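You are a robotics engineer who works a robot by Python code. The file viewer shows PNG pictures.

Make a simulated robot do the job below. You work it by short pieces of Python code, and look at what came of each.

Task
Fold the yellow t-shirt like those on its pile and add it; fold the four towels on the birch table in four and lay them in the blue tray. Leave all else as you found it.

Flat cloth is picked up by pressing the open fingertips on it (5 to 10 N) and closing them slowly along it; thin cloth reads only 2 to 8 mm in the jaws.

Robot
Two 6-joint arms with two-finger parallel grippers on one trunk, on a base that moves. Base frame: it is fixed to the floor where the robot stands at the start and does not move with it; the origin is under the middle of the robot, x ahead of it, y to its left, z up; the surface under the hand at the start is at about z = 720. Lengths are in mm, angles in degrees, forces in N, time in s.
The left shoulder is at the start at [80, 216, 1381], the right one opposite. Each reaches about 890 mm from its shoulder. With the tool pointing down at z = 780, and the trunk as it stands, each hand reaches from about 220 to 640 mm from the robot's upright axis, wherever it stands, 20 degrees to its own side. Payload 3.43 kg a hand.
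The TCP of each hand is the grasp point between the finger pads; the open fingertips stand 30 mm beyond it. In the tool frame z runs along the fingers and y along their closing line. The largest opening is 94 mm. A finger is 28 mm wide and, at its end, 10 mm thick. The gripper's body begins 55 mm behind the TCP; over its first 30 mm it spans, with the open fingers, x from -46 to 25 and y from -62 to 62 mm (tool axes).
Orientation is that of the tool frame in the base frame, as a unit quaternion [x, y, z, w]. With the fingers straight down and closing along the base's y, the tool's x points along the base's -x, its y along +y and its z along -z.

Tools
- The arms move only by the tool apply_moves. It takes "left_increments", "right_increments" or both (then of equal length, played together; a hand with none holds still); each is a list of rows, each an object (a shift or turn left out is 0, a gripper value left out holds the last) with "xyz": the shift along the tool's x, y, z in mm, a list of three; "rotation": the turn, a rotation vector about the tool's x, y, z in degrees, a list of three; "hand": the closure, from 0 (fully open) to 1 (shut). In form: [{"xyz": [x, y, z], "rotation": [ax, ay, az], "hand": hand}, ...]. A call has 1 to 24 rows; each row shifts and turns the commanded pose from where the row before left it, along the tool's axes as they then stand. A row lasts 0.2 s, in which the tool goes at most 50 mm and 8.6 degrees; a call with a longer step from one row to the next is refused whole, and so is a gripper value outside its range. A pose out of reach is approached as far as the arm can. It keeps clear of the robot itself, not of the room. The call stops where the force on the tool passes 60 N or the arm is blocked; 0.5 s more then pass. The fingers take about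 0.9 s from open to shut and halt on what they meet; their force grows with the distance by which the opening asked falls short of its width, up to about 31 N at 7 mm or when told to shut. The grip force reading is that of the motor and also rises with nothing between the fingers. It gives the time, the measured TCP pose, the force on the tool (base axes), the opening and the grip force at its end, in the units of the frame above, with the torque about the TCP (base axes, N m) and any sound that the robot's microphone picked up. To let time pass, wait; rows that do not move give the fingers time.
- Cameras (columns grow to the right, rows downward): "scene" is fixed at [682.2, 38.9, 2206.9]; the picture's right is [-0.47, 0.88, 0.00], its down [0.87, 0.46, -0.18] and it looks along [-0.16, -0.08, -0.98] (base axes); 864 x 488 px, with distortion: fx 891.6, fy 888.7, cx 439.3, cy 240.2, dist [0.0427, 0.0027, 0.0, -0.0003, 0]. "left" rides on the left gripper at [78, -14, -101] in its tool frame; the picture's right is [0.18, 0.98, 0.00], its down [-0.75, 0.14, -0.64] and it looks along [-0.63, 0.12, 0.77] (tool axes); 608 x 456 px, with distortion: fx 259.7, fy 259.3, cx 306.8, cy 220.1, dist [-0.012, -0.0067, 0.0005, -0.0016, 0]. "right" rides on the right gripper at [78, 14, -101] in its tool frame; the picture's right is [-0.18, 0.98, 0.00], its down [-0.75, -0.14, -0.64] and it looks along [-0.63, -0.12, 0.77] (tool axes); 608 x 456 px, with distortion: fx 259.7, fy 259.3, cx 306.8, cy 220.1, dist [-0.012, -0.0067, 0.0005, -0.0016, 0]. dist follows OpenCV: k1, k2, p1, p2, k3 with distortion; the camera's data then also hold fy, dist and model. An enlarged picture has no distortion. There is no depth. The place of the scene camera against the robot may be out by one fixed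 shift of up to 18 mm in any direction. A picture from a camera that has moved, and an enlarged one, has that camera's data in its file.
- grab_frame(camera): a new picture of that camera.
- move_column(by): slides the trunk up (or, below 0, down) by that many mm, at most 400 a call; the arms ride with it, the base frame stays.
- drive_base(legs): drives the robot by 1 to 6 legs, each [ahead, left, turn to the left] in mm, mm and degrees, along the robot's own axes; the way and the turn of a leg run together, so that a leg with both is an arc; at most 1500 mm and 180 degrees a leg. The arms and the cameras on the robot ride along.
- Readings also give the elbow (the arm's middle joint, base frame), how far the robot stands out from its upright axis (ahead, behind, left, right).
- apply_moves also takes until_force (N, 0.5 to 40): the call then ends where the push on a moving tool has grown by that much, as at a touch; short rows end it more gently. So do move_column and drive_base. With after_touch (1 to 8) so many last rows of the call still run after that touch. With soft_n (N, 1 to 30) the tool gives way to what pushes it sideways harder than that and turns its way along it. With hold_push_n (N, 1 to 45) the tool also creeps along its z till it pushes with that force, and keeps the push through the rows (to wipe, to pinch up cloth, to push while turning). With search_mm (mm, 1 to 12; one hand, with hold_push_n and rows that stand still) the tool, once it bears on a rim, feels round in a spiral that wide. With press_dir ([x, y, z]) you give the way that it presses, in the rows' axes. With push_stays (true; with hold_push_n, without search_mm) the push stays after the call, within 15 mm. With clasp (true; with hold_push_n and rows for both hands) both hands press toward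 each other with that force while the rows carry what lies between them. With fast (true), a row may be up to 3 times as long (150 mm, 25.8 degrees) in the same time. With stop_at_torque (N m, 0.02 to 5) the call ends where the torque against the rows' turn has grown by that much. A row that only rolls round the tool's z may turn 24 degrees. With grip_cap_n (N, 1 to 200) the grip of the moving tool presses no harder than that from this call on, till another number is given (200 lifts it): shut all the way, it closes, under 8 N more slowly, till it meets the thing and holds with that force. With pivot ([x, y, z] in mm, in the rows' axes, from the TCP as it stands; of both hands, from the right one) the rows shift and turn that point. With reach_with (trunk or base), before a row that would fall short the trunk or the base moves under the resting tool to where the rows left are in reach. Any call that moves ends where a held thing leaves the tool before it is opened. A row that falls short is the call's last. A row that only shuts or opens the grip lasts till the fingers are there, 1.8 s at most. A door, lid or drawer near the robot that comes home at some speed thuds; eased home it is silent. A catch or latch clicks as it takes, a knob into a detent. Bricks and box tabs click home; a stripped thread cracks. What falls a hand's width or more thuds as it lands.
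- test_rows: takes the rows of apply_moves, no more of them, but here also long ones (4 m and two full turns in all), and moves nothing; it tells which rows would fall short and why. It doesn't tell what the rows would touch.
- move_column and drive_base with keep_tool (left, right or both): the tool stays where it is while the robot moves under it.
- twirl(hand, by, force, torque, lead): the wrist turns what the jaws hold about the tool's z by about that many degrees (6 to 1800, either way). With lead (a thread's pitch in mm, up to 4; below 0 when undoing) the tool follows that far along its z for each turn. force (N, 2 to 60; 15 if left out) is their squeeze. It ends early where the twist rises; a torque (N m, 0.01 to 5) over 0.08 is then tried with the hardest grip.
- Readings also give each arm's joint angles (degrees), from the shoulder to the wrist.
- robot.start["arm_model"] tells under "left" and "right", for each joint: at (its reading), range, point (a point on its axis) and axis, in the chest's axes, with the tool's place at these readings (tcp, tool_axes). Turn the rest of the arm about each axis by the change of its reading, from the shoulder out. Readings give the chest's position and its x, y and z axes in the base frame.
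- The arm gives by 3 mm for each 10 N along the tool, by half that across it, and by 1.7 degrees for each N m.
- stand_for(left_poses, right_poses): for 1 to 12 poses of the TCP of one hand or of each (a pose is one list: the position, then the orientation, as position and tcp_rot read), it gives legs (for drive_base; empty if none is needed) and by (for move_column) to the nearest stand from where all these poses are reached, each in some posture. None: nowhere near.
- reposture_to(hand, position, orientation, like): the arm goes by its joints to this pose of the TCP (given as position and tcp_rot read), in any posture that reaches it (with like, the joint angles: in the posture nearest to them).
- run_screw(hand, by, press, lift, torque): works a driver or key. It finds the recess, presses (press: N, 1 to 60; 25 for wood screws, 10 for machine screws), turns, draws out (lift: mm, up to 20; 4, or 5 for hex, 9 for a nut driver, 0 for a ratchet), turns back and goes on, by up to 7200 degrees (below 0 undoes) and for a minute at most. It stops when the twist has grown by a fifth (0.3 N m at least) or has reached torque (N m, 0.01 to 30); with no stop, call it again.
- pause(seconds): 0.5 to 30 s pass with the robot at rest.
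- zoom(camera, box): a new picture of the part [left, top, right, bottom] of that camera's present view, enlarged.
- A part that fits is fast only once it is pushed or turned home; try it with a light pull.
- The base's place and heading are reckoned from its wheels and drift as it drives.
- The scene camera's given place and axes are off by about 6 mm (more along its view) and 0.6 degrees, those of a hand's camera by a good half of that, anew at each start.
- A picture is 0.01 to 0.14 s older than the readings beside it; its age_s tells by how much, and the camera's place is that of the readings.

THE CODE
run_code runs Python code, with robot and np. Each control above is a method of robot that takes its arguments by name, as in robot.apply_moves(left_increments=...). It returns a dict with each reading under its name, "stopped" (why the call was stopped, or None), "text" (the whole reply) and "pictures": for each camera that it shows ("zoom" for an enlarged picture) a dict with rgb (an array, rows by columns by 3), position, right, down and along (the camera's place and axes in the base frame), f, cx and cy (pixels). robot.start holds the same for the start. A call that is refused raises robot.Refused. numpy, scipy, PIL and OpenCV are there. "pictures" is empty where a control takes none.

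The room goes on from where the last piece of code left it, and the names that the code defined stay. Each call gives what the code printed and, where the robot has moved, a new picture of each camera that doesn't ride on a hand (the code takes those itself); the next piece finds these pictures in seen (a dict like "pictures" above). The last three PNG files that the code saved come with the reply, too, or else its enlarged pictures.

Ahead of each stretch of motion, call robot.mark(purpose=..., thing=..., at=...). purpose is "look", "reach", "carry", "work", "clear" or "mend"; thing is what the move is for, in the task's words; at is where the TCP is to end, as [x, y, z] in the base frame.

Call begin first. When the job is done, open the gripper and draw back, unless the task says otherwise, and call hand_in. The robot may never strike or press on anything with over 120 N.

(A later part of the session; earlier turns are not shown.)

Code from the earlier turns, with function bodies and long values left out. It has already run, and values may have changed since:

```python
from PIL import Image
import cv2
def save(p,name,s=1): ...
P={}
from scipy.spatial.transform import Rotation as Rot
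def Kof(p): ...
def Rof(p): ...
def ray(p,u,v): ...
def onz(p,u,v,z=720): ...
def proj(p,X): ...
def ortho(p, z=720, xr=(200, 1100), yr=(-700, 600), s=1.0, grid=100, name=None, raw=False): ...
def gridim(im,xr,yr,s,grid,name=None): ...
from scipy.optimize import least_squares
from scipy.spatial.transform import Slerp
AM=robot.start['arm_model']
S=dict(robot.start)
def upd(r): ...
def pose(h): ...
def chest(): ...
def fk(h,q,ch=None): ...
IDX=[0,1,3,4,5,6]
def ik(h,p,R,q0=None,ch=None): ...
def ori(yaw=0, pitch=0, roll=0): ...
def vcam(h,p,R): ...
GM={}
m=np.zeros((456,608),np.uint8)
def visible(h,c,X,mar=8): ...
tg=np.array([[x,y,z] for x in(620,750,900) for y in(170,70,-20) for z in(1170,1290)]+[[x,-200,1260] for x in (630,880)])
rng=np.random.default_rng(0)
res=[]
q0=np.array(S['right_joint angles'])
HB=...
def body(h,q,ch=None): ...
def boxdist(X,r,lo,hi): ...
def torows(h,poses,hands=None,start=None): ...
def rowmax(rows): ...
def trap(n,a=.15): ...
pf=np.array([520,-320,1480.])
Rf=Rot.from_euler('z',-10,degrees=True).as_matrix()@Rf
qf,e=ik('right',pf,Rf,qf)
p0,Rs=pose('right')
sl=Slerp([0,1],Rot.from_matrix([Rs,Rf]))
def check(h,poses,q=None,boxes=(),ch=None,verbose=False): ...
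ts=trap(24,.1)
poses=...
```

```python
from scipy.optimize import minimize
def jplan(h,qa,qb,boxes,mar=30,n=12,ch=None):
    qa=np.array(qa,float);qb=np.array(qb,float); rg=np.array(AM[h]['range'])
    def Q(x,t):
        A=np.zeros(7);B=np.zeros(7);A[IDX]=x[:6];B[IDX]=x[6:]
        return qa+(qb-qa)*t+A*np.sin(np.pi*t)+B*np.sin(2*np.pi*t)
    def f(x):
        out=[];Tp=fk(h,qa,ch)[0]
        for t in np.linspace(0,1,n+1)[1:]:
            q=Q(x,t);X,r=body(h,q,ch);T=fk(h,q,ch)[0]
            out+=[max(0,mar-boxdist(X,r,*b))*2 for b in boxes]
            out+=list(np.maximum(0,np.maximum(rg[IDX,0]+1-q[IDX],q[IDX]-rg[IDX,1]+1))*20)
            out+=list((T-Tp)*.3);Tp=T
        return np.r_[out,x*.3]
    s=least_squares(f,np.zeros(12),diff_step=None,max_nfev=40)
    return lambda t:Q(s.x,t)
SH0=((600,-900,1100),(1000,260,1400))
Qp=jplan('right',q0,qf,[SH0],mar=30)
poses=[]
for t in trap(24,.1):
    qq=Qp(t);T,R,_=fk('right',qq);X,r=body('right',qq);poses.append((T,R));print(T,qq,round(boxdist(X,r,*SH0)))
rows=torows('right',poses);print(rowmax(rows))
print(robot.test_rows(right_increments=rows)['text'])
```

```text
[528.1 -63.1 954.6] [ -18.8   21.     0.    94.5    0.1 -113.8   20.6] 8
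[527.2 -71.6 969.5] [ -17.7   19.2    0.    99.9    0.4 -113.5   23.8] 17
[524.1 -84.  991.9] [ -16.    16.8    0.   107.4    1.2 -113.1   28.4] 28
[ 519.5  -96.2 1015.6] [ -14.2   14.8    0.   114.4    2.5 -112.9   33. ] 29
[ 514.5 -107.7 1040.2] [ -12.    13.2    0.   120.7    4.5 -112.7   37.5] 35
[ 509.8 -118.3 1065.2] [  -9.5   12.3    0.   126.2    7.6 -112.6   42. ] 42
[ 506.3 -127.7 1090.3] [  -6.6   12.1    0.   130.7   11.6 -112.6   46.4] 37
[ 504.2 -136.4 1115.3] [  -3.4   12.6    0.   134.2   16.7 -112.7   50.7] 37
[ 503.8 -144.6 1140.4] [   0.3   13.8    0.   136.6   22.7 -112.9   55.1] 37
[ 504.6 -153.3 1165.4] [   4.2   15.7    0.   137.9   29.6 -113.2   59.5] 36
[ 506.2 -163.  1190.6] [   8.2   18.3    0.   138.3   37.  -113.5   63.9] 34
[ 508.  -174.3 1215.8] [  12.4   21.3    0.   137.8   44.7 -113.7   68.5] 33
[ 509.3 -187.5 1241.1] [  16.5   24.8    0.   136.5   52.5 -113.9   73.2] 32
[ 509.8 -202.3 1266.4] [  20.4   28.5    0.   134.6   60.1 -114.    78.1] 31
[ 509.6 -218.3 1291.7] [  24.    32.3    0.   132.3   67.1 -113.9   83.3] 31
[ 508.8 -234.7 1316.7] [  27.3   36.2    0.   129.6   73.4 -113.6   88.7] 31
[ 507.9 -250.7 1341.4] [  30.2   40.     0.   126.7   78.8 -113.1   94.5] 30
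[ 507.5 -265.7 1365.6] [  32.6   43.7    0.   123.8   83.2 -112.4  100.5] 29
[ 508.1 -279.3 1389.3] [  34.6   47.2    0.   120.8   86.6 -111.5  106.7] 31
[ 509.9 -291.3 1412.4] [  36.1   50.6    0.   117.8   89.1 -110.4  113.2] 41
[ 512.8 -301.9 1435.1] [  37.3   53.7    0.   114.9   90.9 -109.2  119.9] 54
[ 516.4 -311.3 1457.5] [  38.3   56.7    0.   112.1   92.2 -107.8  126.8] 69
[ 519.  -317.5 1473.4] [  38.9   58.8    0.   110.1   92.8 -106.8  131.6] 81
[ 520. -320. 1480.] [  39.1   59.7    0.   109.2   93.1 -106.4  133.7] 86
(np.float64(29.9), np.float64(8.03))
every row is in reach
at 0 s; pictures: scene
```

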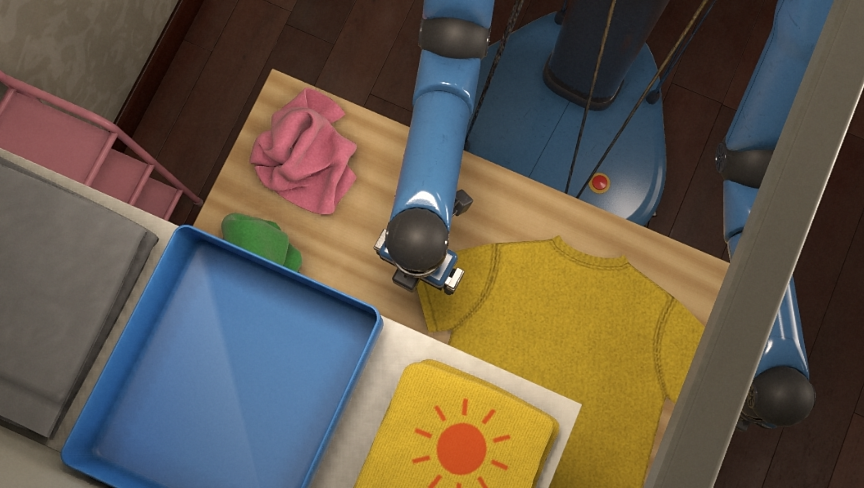

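```python
def snap(c):
    r=robot.grab_frame(camera=c); return r['pictures'][c]
def brief(r,hs=('left','right')):
    print('t',r.get('t'),'stopped',r['stopped'])
    for h in hs: print(' ',h,np.array(r[h+'_position']),'F',r[h+'_contact_force'],'open',r[h+'_opening'],'g',r[h+'_gripper_force'],'q',np.array(r[h+'_joint angles']))
    print('  chest',r['chest position'])
robot.mark(purpose='look',thing='pile of t-shirts and blue tray',at=list(map(float,pf)))
r=upd(robot.apply_moves(right_increments=torows('right',poses[:10]))); brief(r,['right'])
L1=snap('right')
r=upd(robot.apply_moves(right_increments=torows('right',poses[10:]))); print(r['text'])
L2=snap('right'); SC1=snap('scene')
save(L1,'a.png',2);save(L2,'b.png',2)
```

```text
t 2.5 stopped None
  right [ 504.3 -153.2 1165.6] F [-0.4, -0.4, 0.4] open 94.1 g 0.1 q [   4.    15.9    0.   138.1   29.4 -113.5   59.8]
  chest [0.4, -0.3, 1380.9]
t: 5.8
left_position: [476.3, 425.2, 870.7]
left_tcp_rot: [0.0, 1.0, 0.001, 0.001]
left_contact_force: [-0.4, 1.5, -0.1]
left_wrist_torque: [-0.28, -0.1, -0.04]
left_opening: 94.1
left_gripper_force: 0.1
left_joint angles: [27.9, 15.1, 0.0, 87.9, 0.0, -102.9, -27.9]
left_elbow: [195.0, 276.0, 1041.0]
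right_position: [519.3, -320.7, 1479.5]
right_tcp_rot: [0.55, 0.573, 0.596, -0.117]
right_contact_force: [0.8, -1.6, -2.0]
right_wrist_torque: [0.38, 0.04, -0.46]
right_opening: 94.1
right_gripper_force: 0.0
right_joint angles: [39.3, 59.5, 0.0, 109.4, 93.4, -106.1, 133.4]
right_elbow: [336.0, -425.0, 1229.0]
right joints allow a turn about the tool's z of: [30.0, -300.0]
trunk travel left (down, up): [-712.0, 128.0]
robot x, y, heading: [0.4, 1.6, 0.1]
stands out: [580.0, 330.0, 490.0, 540.0]
chest position: [0.4, -0.1, 1380.9]
chest axes: [[1.0, 0.0, -0.0003], [0.0, 1.0, 0.0], [0.0003, 0.0, 1.0]]
at 6 s; pictures: scene, a.png, b.png
```

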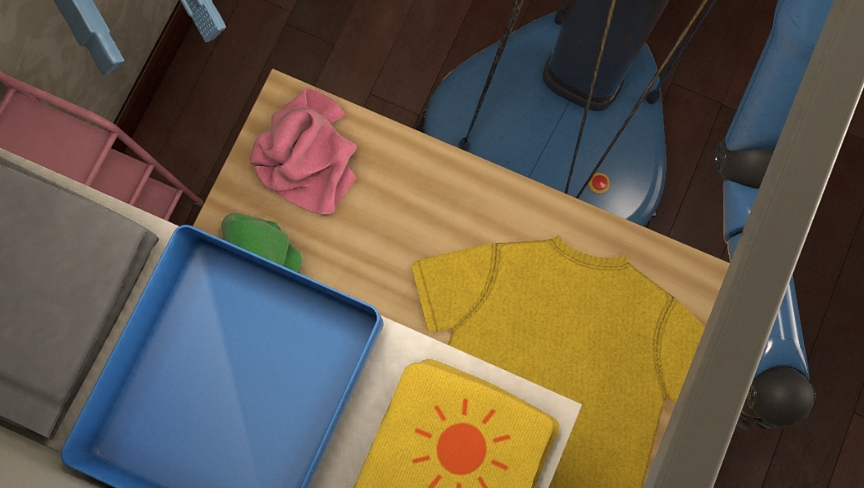

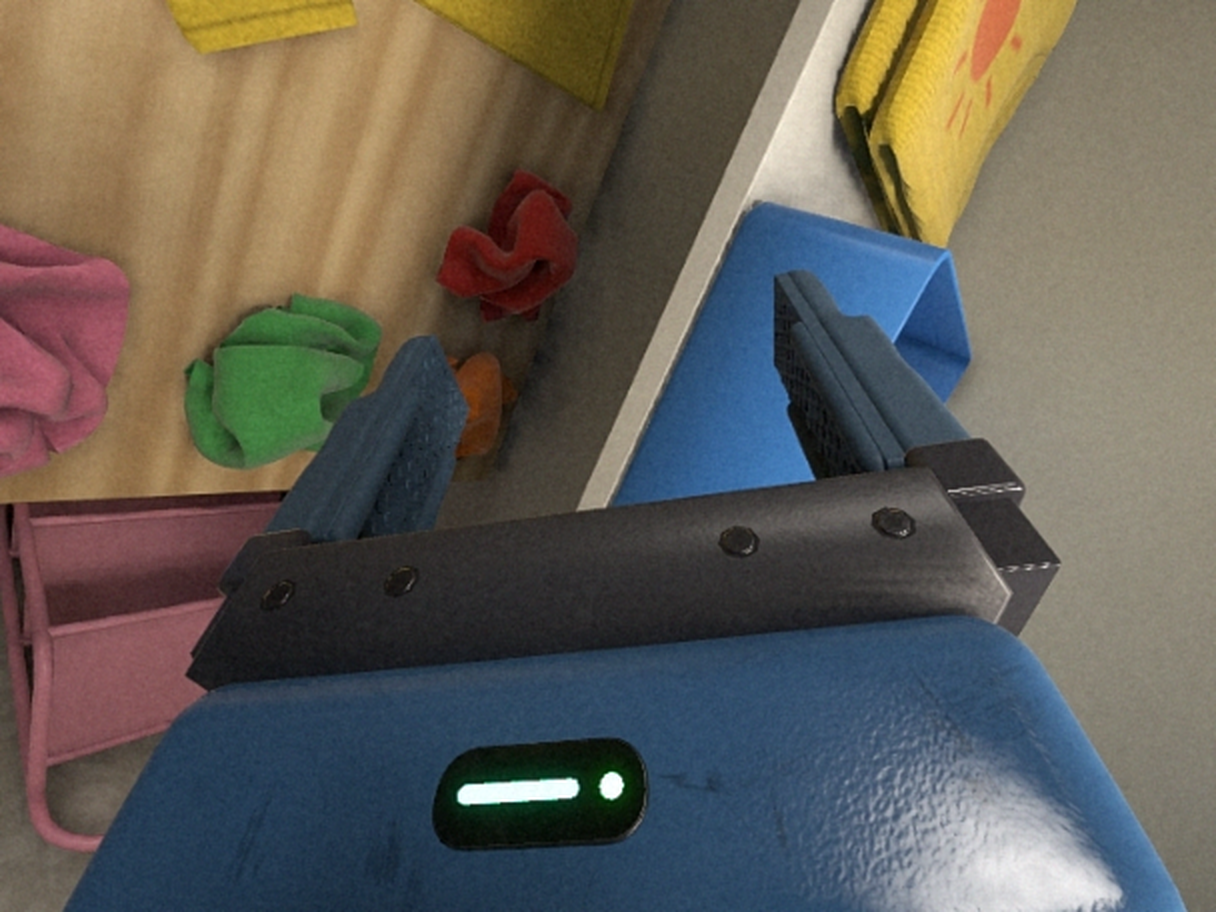

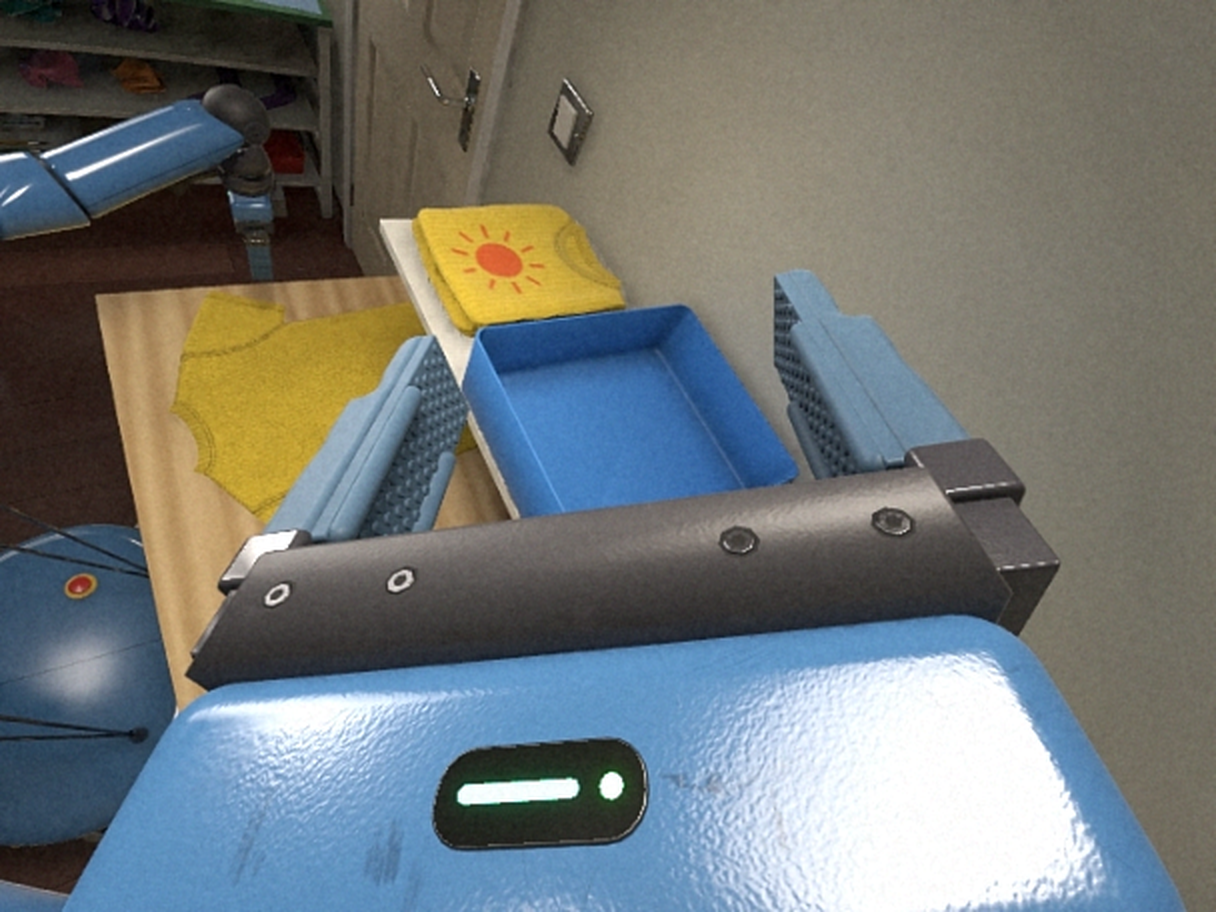

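```python
Z1=robot.zoom(camera='right',box=[180,90,330,180])['pictures']['zoom']
Z2=robot.zoom(camera='right',box=[30,120,260,280])['pictures']['zoom']
Z3=robot.zoom(camera='right',box=[210,130,420,280])['pictures']['zoom']
print(Z1['rgb'].shape)
save(Z1,'a.png',2);save(Z2,'b.png',2);save(Z3,'c.png',2)
def tri(obs):
    A=np.zeros((3,3));b=np.zeros(3)
    for p,u,v in obs:
        d=ray(p,u,v);M=np.eye(3)-np.outer(d,d);A+=M;b+=M@np.array(p['position'])
    X=np.linalg.solve(A,b); return X,[round(float(np.linalg.norm(np.cross(X-np.array(p['position']),ray(p,u,v)))),1) for p,u,v in obs]
print('sun',tri([(L2,499/2,259/2),(L1,996/2,30/2)]),tri([(L2,499/2,259/2),(SC1,461,448)]))
print('shelf corner',tri([(L2,379/2,220/2),(SC1,581,403.5)]))
print('tray near-left top',tri([(L2,478/2,329/2),(L1,947/2,251/2)]),tri([(L2,478/2,329/2),(SC1,381,315)]))
print('tray far-left top',tri([(L2,688/2,306/2),(L1,970/2,358/2)]))
```

```text
(454, 608, 3)
sun (array([ 723.9,  108.7, 1133.3]), [3.9, 3.9]) (array([ 711.1,   85.2, 1158.5]), [3.1, 3.1])
shelf corner (array([ 600.6,  188.7, 1120.8]), [1.5, 1.5])
tray near-left top (array([ 635. ,  -44.7, 1187.2]), [1.9, 1.9]) (array([ 624.3,  -63.9, 1212.4]), [1.3, 1.3])
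tray far-left top (array([ 927.1,  -20.8, 1185.5]), [0.4, 0.4])
at 6 s; pictures: a.png, b.png, c.png
```

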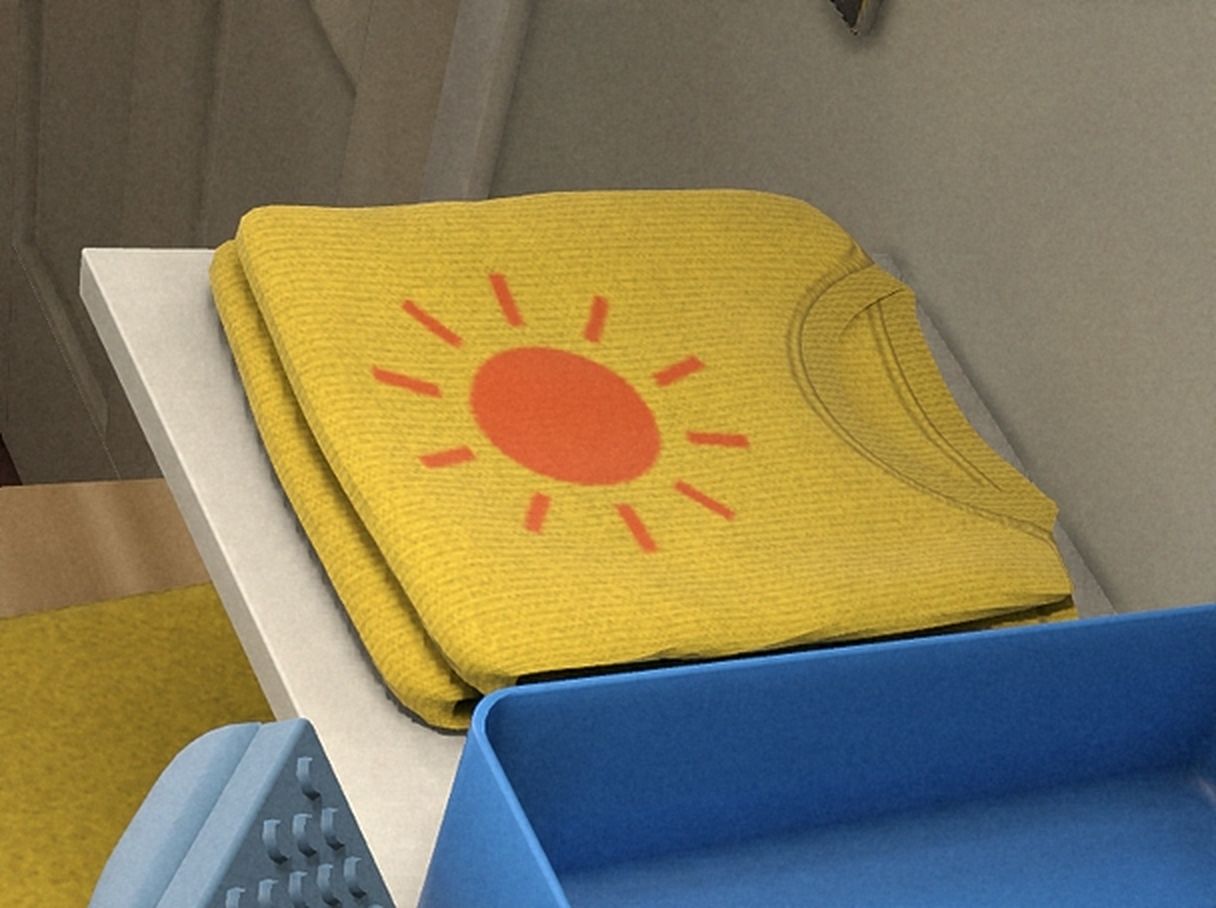

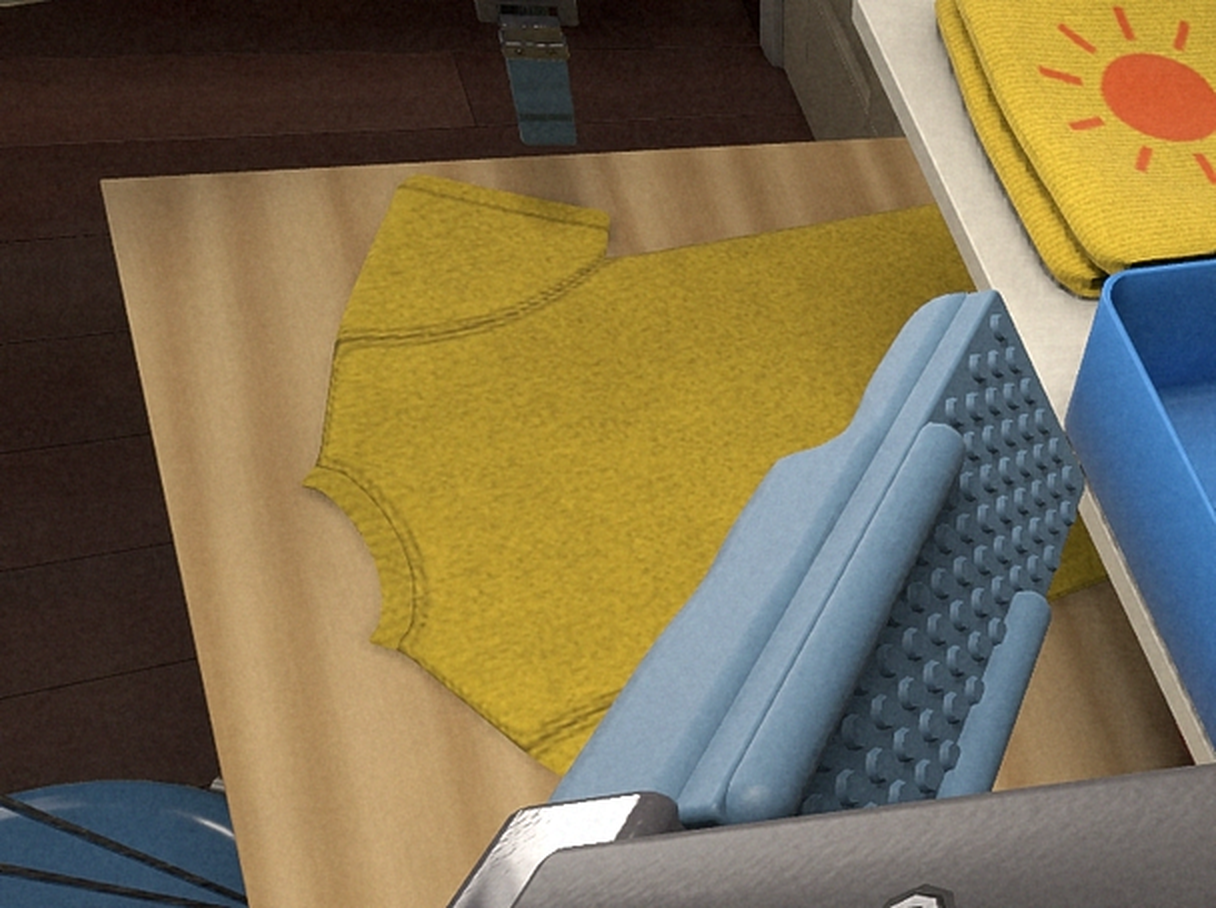

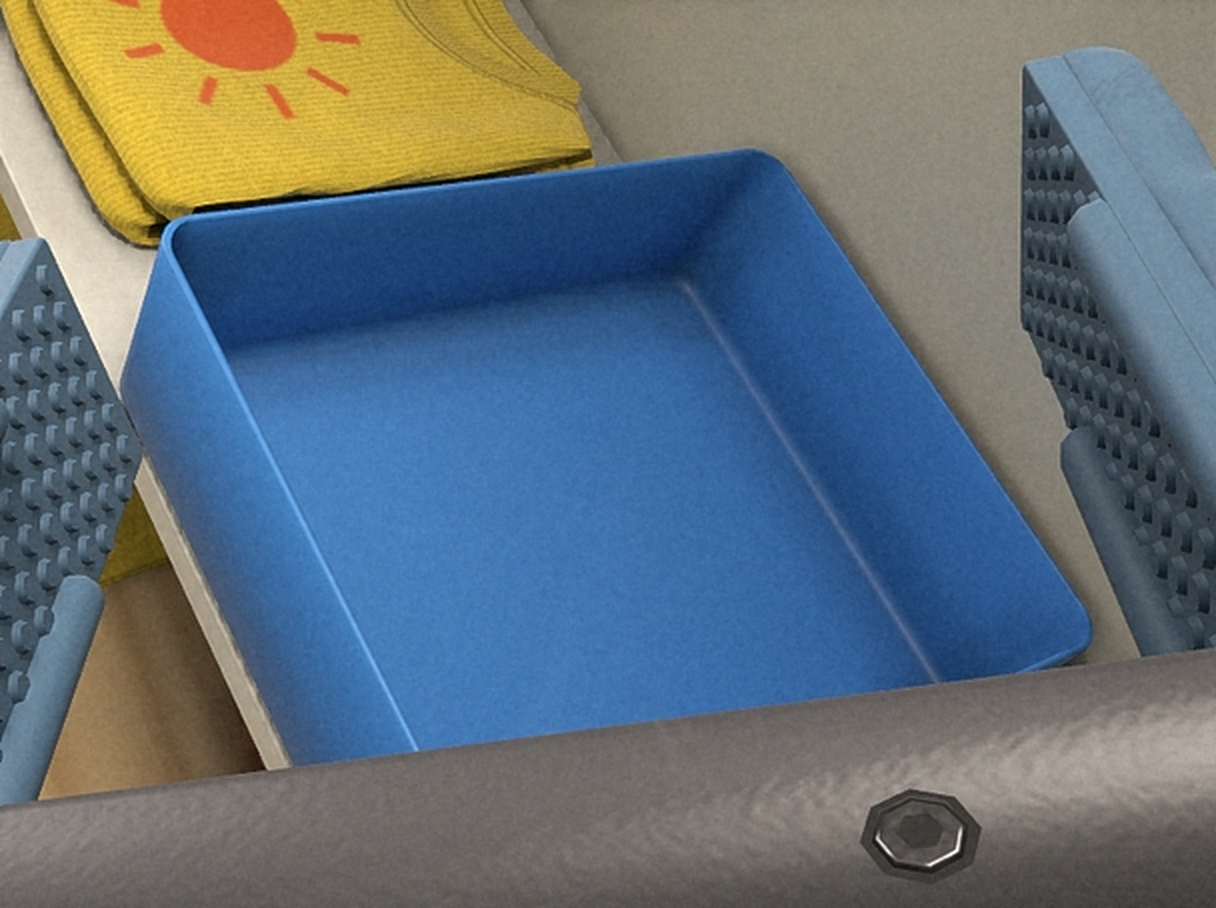

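```python
VW={'S':('scene',SC1),'R0':('right',P['right']),'F0':('left',P['left']),'L1':('right',L1),'L2':('right',L2),'Z1':('right',Z1),'Z2':('right',Z2),'Z3':('right',Z3)}
FE={ # 2x pixel coords; True = on the table
'A':(1,{'S':(824,524),'R0':(547,148),'L1':(200,52)}),
'B':(1,{'S':(858,664),'R0':(700,266),'L1':(356,25)}),
'pitR':(1,{'S':(903,659),'R0':(751,225)}),
'colR':(1,{'S':(1116,471),'Z2':(369,640)}),
'colL':(1,{'S':(1250,513),'Z2':(302,485)}),
'shL':(1,{'S':(1347,594),'Z2':(338,342)}),
'shR':(1,{'S':(996,486),'Z2':(531,754)}),
'pitL':(1,{'S':(1336,796),'Z2':(608,258),'F0':(520,256)}),
'BL':(1,{'Z2':(610,214),'F0':(590,286)}),
'hemR':(1,{'L1':(601,109),'F0':(140,602)}),
'sun':(0,{'S':(923,897),'Z1':(565,416)}),
'shelfc':(0,{'S':(1163,807),'Z1':(82,249)}),
'trayNL':(0,{'S':(762,632),'Z1':(480,700),'L1':(947,251)}),
'trayFL':(0,{'Z3':(768,153),'L1':(970,358)}),
'trayFR':(0,{'Z3':(1091,640),'S':(124,920)}),
}
def corr(p,x):
    # x: shift (camera axes, mm) and turn (camera axes, deg)
    c=dict(p);A=Rof(p);A2=Rot.from_rotvec(np.radians(x[3:6])).as_matrix()@A
    c.update(position=np.array(p['position'])+A.T@x[:3],right=A2[0],down=A2[1],along=A2[2]);return c
names=list(FE);X0=[tri([(VW[k][1],u/2,v/2) for k,(u,v) in FE[n][1].items()])[0] for n in names]
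def f(x):
    C={'scene':x[0:6],'right':x[6:12],'left':x[12:18]};zt=x[18];out=[]
    for i,n in enumerate(names):
        X=x[19+3*i:22+3*i]
        for k,(u,v) in FE[n][1].items():
            c=corr(VW[k][1],C[VW[k][0]]);sg=.7 if k[0]!='Z' else 1.5
            if n.startswith('tray'): sg*=2.5
            out+=list((proj(c,X)[0]-np.array([u/2-.25,v/2-.25]))/sg)
        if FE[n][0]: out.append((X[2]-zt)/1.)
    out+=list(x[0:3]/12)+list(x[3:6]/.5)+list(x[6:9]/2.5)+list(x[9:12]/.3)+list(x[12:15]/2.5)+list(x[15:18]/.3)+[(zt-723)/4]
    return np.array(out)
s=least_squares(f,np.r_[np.zeros(18),722,np.ravel(X0)])
x=s.x;print(np.round(x[:19],2).tolist(),s.cost,np.abs(s.fun).max())
CAL={'scene':x[0:6].copy(),'right':x[6:12].copy(),'left':x[12:18].copy()}
FP={n:x[19+3*i:22+3*i] for i,n in enumerate(names)}
for n in FP: print(n,FP[n])
def snap(c): return corr(robot.grab_frame(camera=c)['pictures'][c],CAL[c])
def zoom(c,box): return corr(robot.zoom(camera=c,box=[int(b) for b in box])['pictures']['zoom'],CAL[c])
cS=corr(SC1,CAL['scene']);cZ1=corr(Z1,CAL['right']);cL1=corr(L1,CAL['right']);cL2=corr(L2,CAL['right']);cZ2=corr(Z2,CAL['right']);cZ3=corr(Z3,CAL['right'])
zp=FP['sun'][2]
a=np.array(ortho(cZ1,zp,(560,980),(-80,260),2,50));b=np.array(ortho(cS,zp,(560,980),(-80,260),2,50))
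Image.fromarray(np.hstack([a,b])).save('a.png')
a=np.array(ortho(cL1,722,(200,1000),(-550,550),.8));b=np.array(ortho(cL2,722,(200,1000),(-550,550),.8))
Image.fromarray(np.hstack([a,b])).save('b.png')
ortho(cS,722,(200,700),(-550,550),1.2,name='c.png')
```

```text
[5.98, 9.05, -1.12, 0.28, -0.25, 0.77, 0.97, 2.21, -0.86, 0.17, 0.05, 0.03, -0.84, 0.8, 1.67, -0.08, -0.07, -0.16, 720.99] 15.165554262202544 1.965864118904262
A [505.3 -92.4 721.6]
B [591.6 -12.6 720.4]
pitR [570.7  19.9 720.9]
colR [343.7 103.2 721.3]
colL [322.1 217.7 720.8]
shL [346.3 319.7 721.1]
shR [405.9  18.1 720.8]
pitL [500.3 383.9 720.5]
BL [508.6 419.9 721.2]
hemR [857.6  82.6 721.2]
sun [ 720.2  103.9 1135.8]
shelfc [ 605.1  208.5 1101.5]
trayNL [ 632.6  -49.2 1188.5]
trayFL [ 919.3  -25.5 1187.6]
trayFR [ 937.8 -280.4 1186.2]
at 6 s; pictures: a.png, b.png, c.png
```

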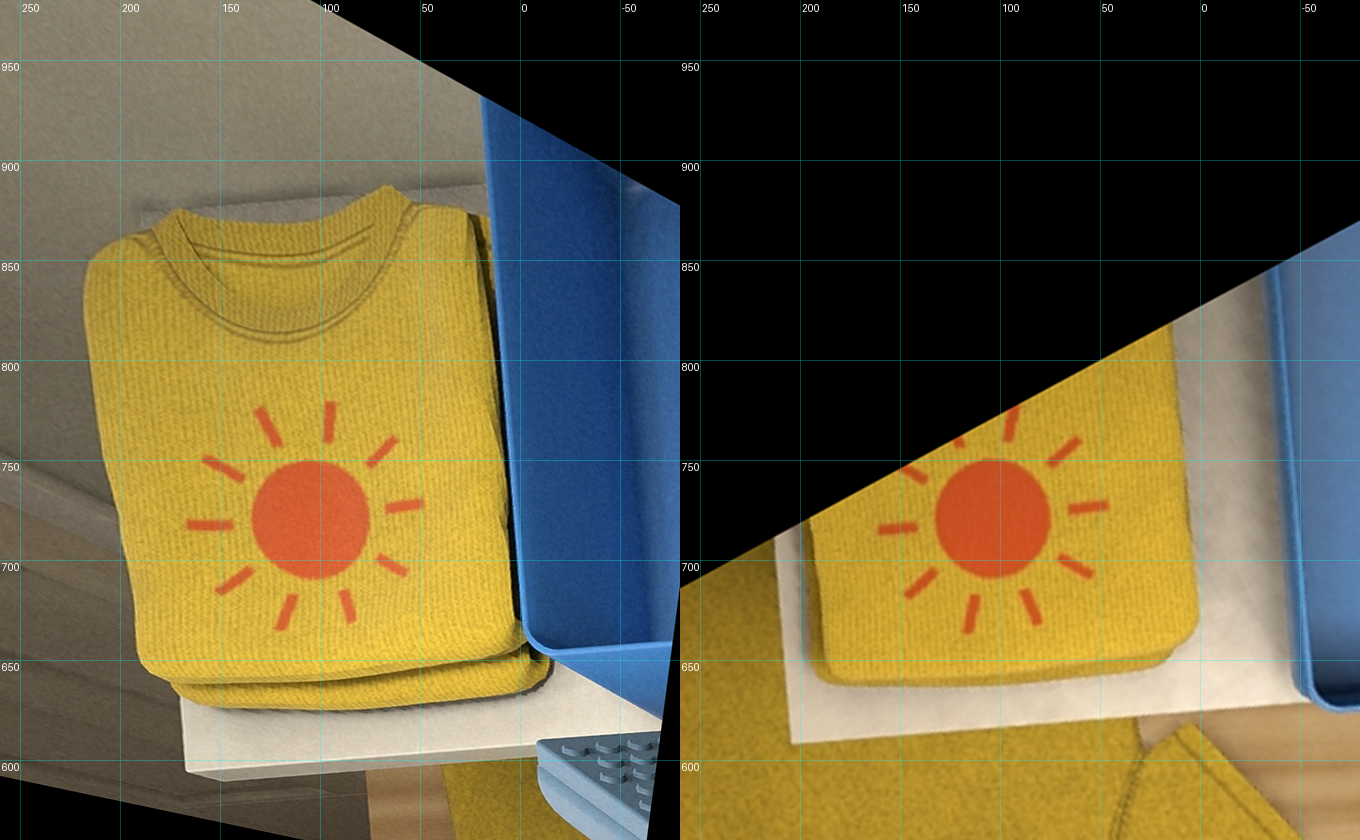

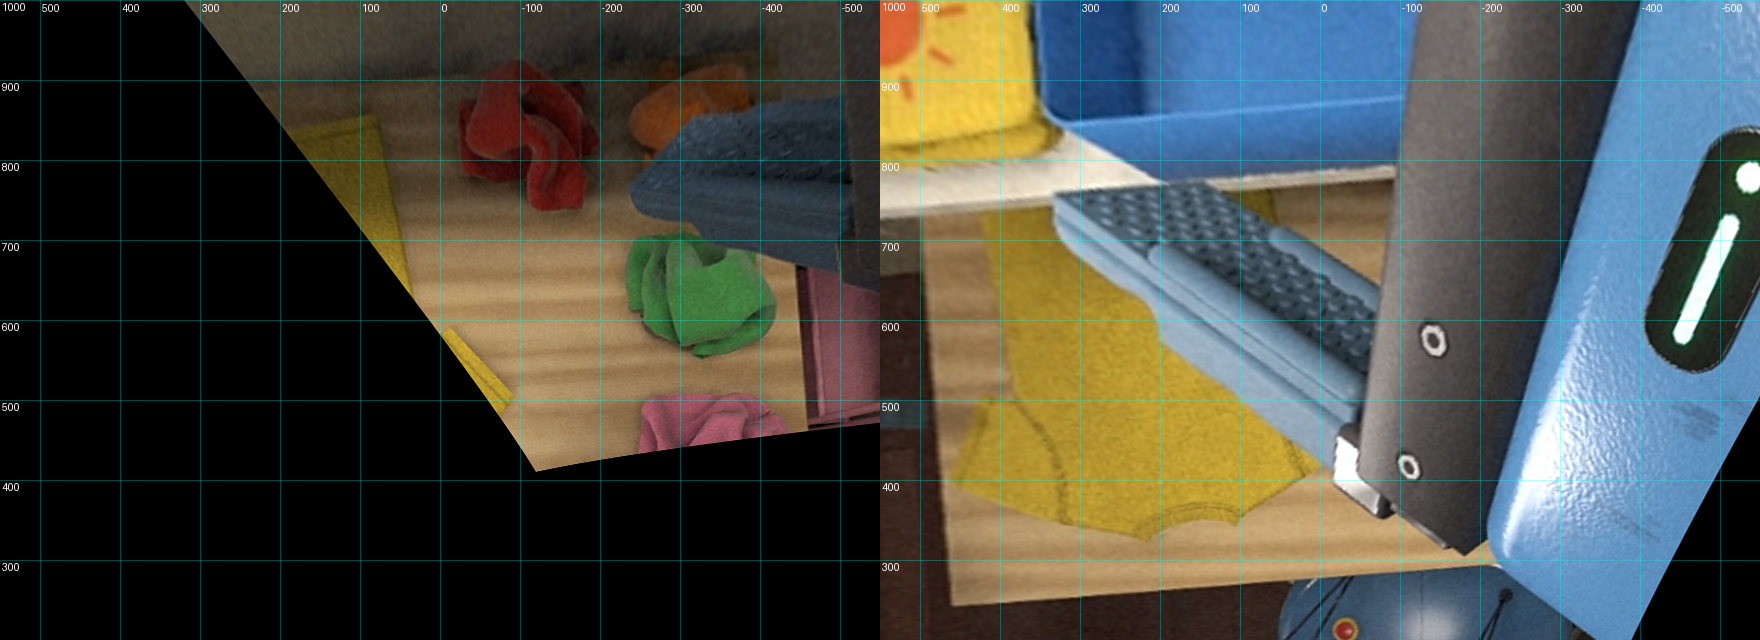

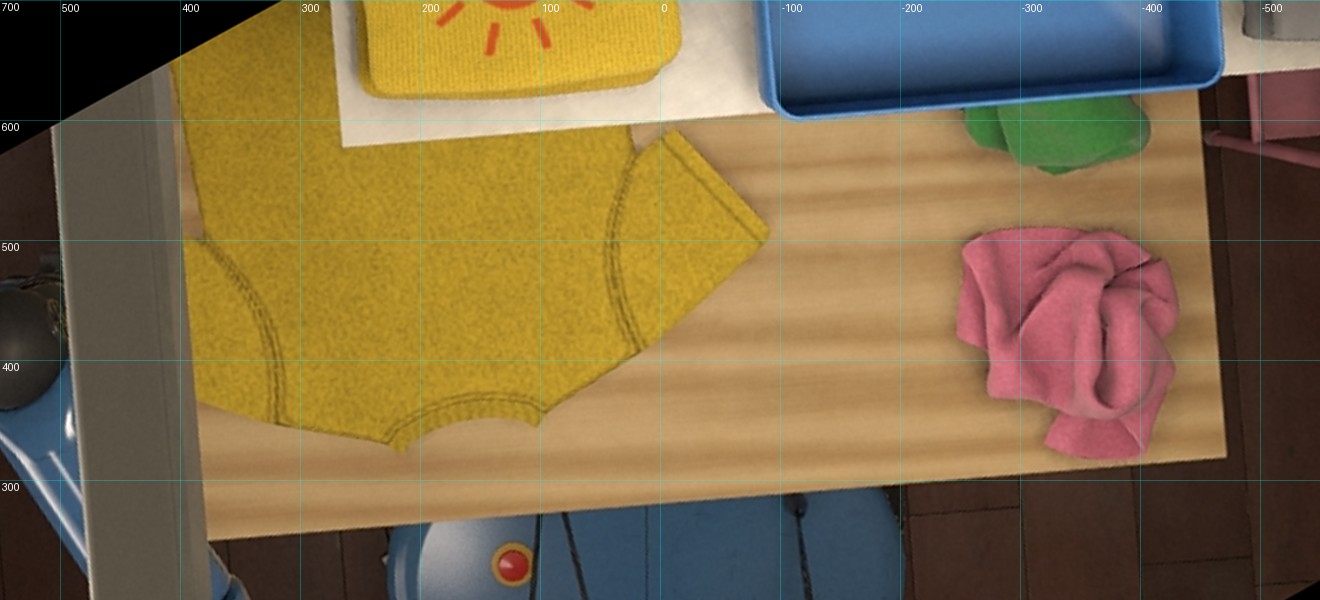

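```python
a=np.array(ortho(cL2,0,(-600,1100),(-400,2000),.4,200));b=np.array(ortho(cS,0,(-600,1100),(-400,2000),.4,200))
Image.fromarray(np.hstack([a,b])).save('a.png')
Z4=zoom('right',[0,0,300,200]);save(Z4,'b.png',2)
Z5=zoom('right',[0,230,200,456]);save(Z5,'c.png',2)
print('estop',tri([(cS,600,183),(cL2,40,293)]))
print('wire anchor',tri([(cS,466.5,145),(cL2,69,367.5)]))
for z in (1000,1050): print('handle',onz(cL2,212,34,z),onz(cL2,235,51,z))
```

```text
estop (array([ 85.9, 147.6, 262.1]), [1.4, 1.4])
wire anchor (array([ 149.4, -158. ,  253.3]), [0.4, 0.4])
handle [ 827.3  797.2 1000. ] [ 894.7  701.8 1000. ]
handle [ 794.5  695.8 1050. ] [ 856.1  608.7 1050. ]
at 6 s; pictures: a.png, b.png, c.png
```

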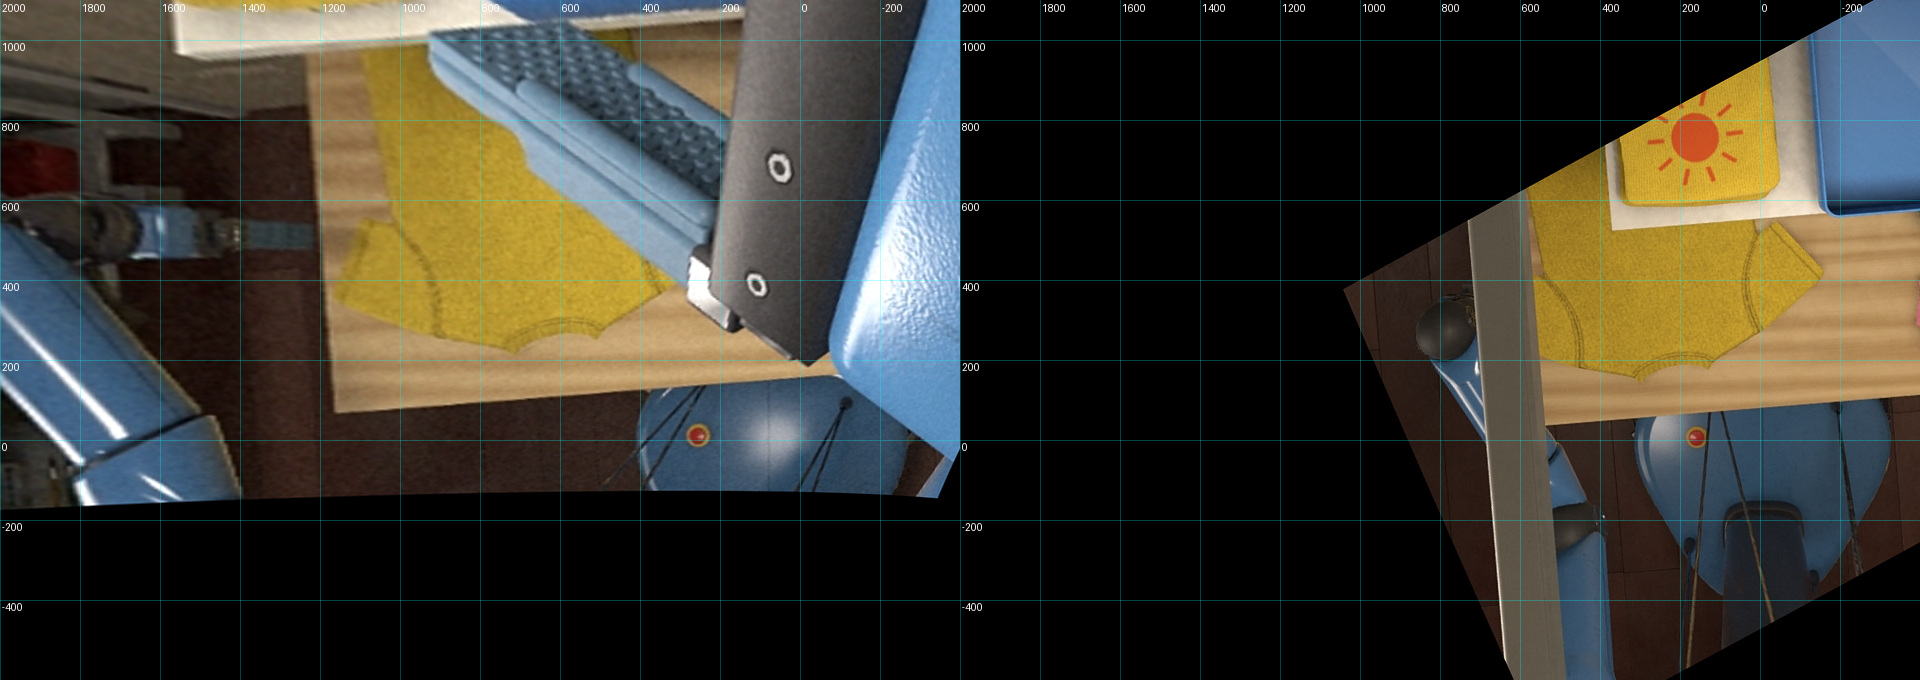

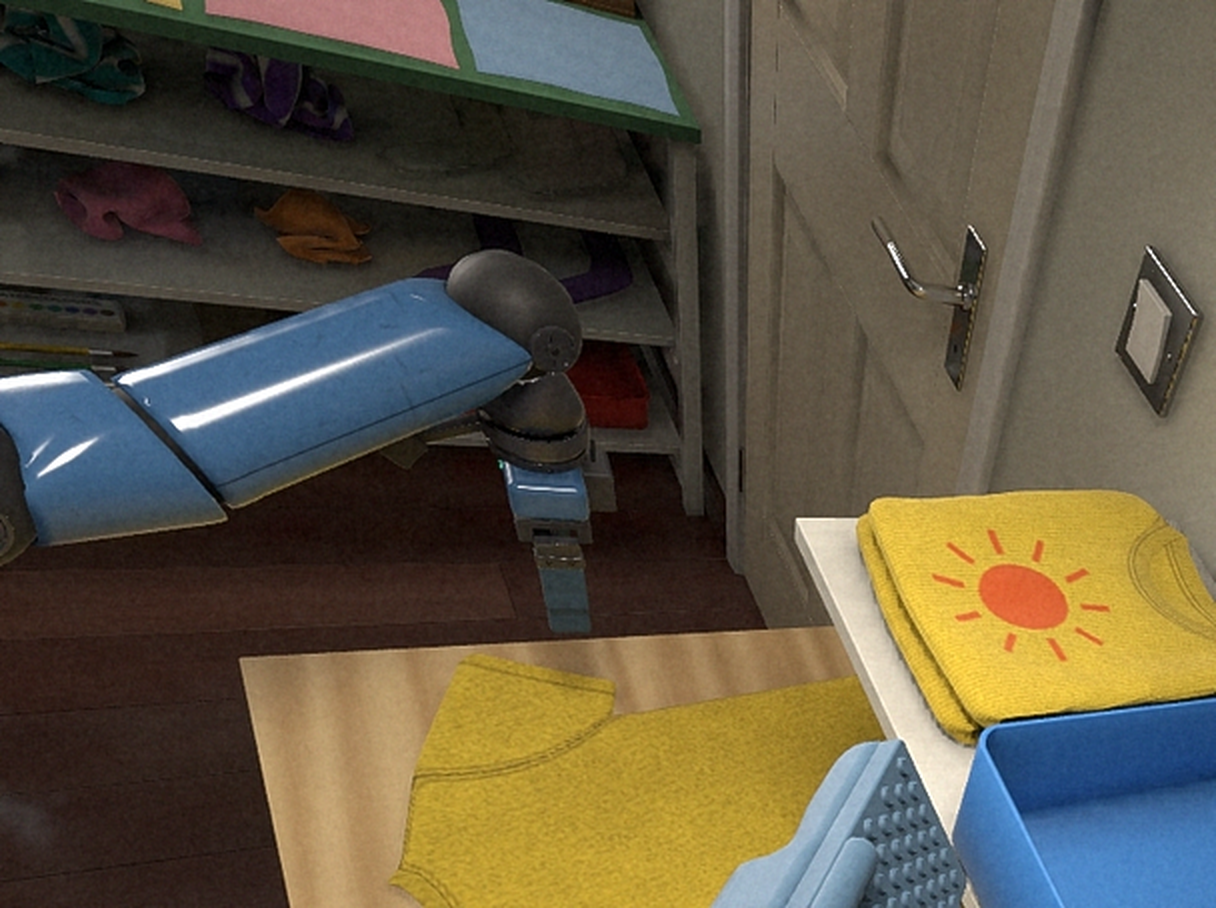

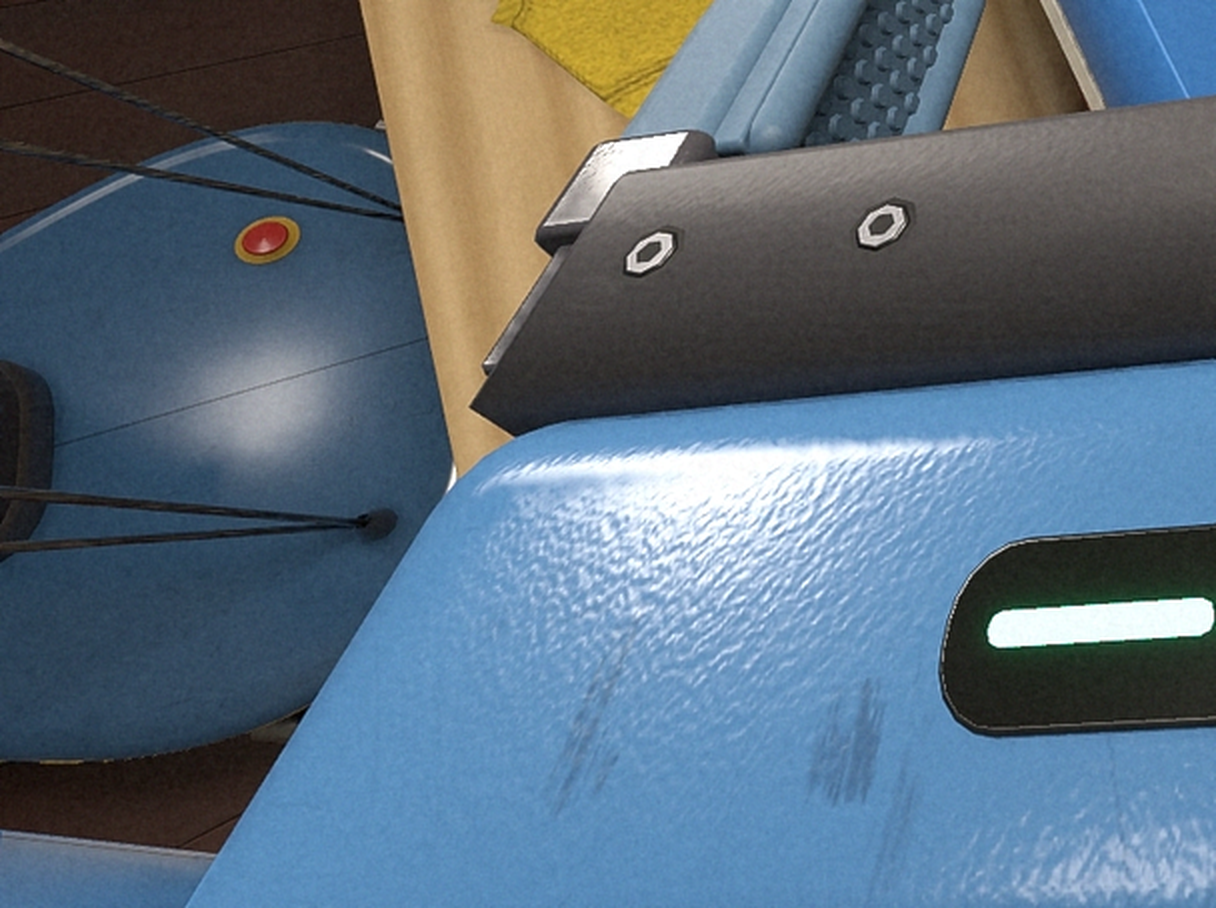

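```python
a=np.array(ortho(cL2,170,(-400,400),(-400,400),1,50));b=np.array(ortho(cS,170,(-400,400),(-400,400),1,50))
Image.fromarray(np.hstack([a,b])).save('a.png')
cF0=corr(P['left'],CAL['left'])
print('door foot',onz(cF0,712/2,337/2,0),onz(cF0,1010/2,366/2,0), onz(Z4,745/2,573/2,0),onz(Z4,765/2,622/2,0))
print('rack foot',onz(Z4,690/2,516/2,0))
print('table corner',onz(Z4,240/2,658/2,720),onz(Z4,835/2,626/2,720),onz(cS,272.3,68.8,720))
print('table back',onz(cL1,602/2,165/2,720),onz(cL1,505/2,440/2,720),onz(corr(P['right'],CAL['right']),1210/2,478/2,720))
print(robot.stand_for.__doc__)
```

```text
door foot [886.7 714.5   0. ] [ 832.7 1386.9    0. ] [ 831.1 1379.2    0. ] [ 839.6 1242.6    0. ]
rack foot [ 760.4 1540.1    0. ]
table corner [243. 460. 720.] [733.  500.2 720. ] [ 319.2 -471.8  720. ]
table back [896.9  35.1 720. ] [ 943.3 -356.   720. ] [873.9 438.2 720. ]
None
at 6 s; pictures: a.png
```

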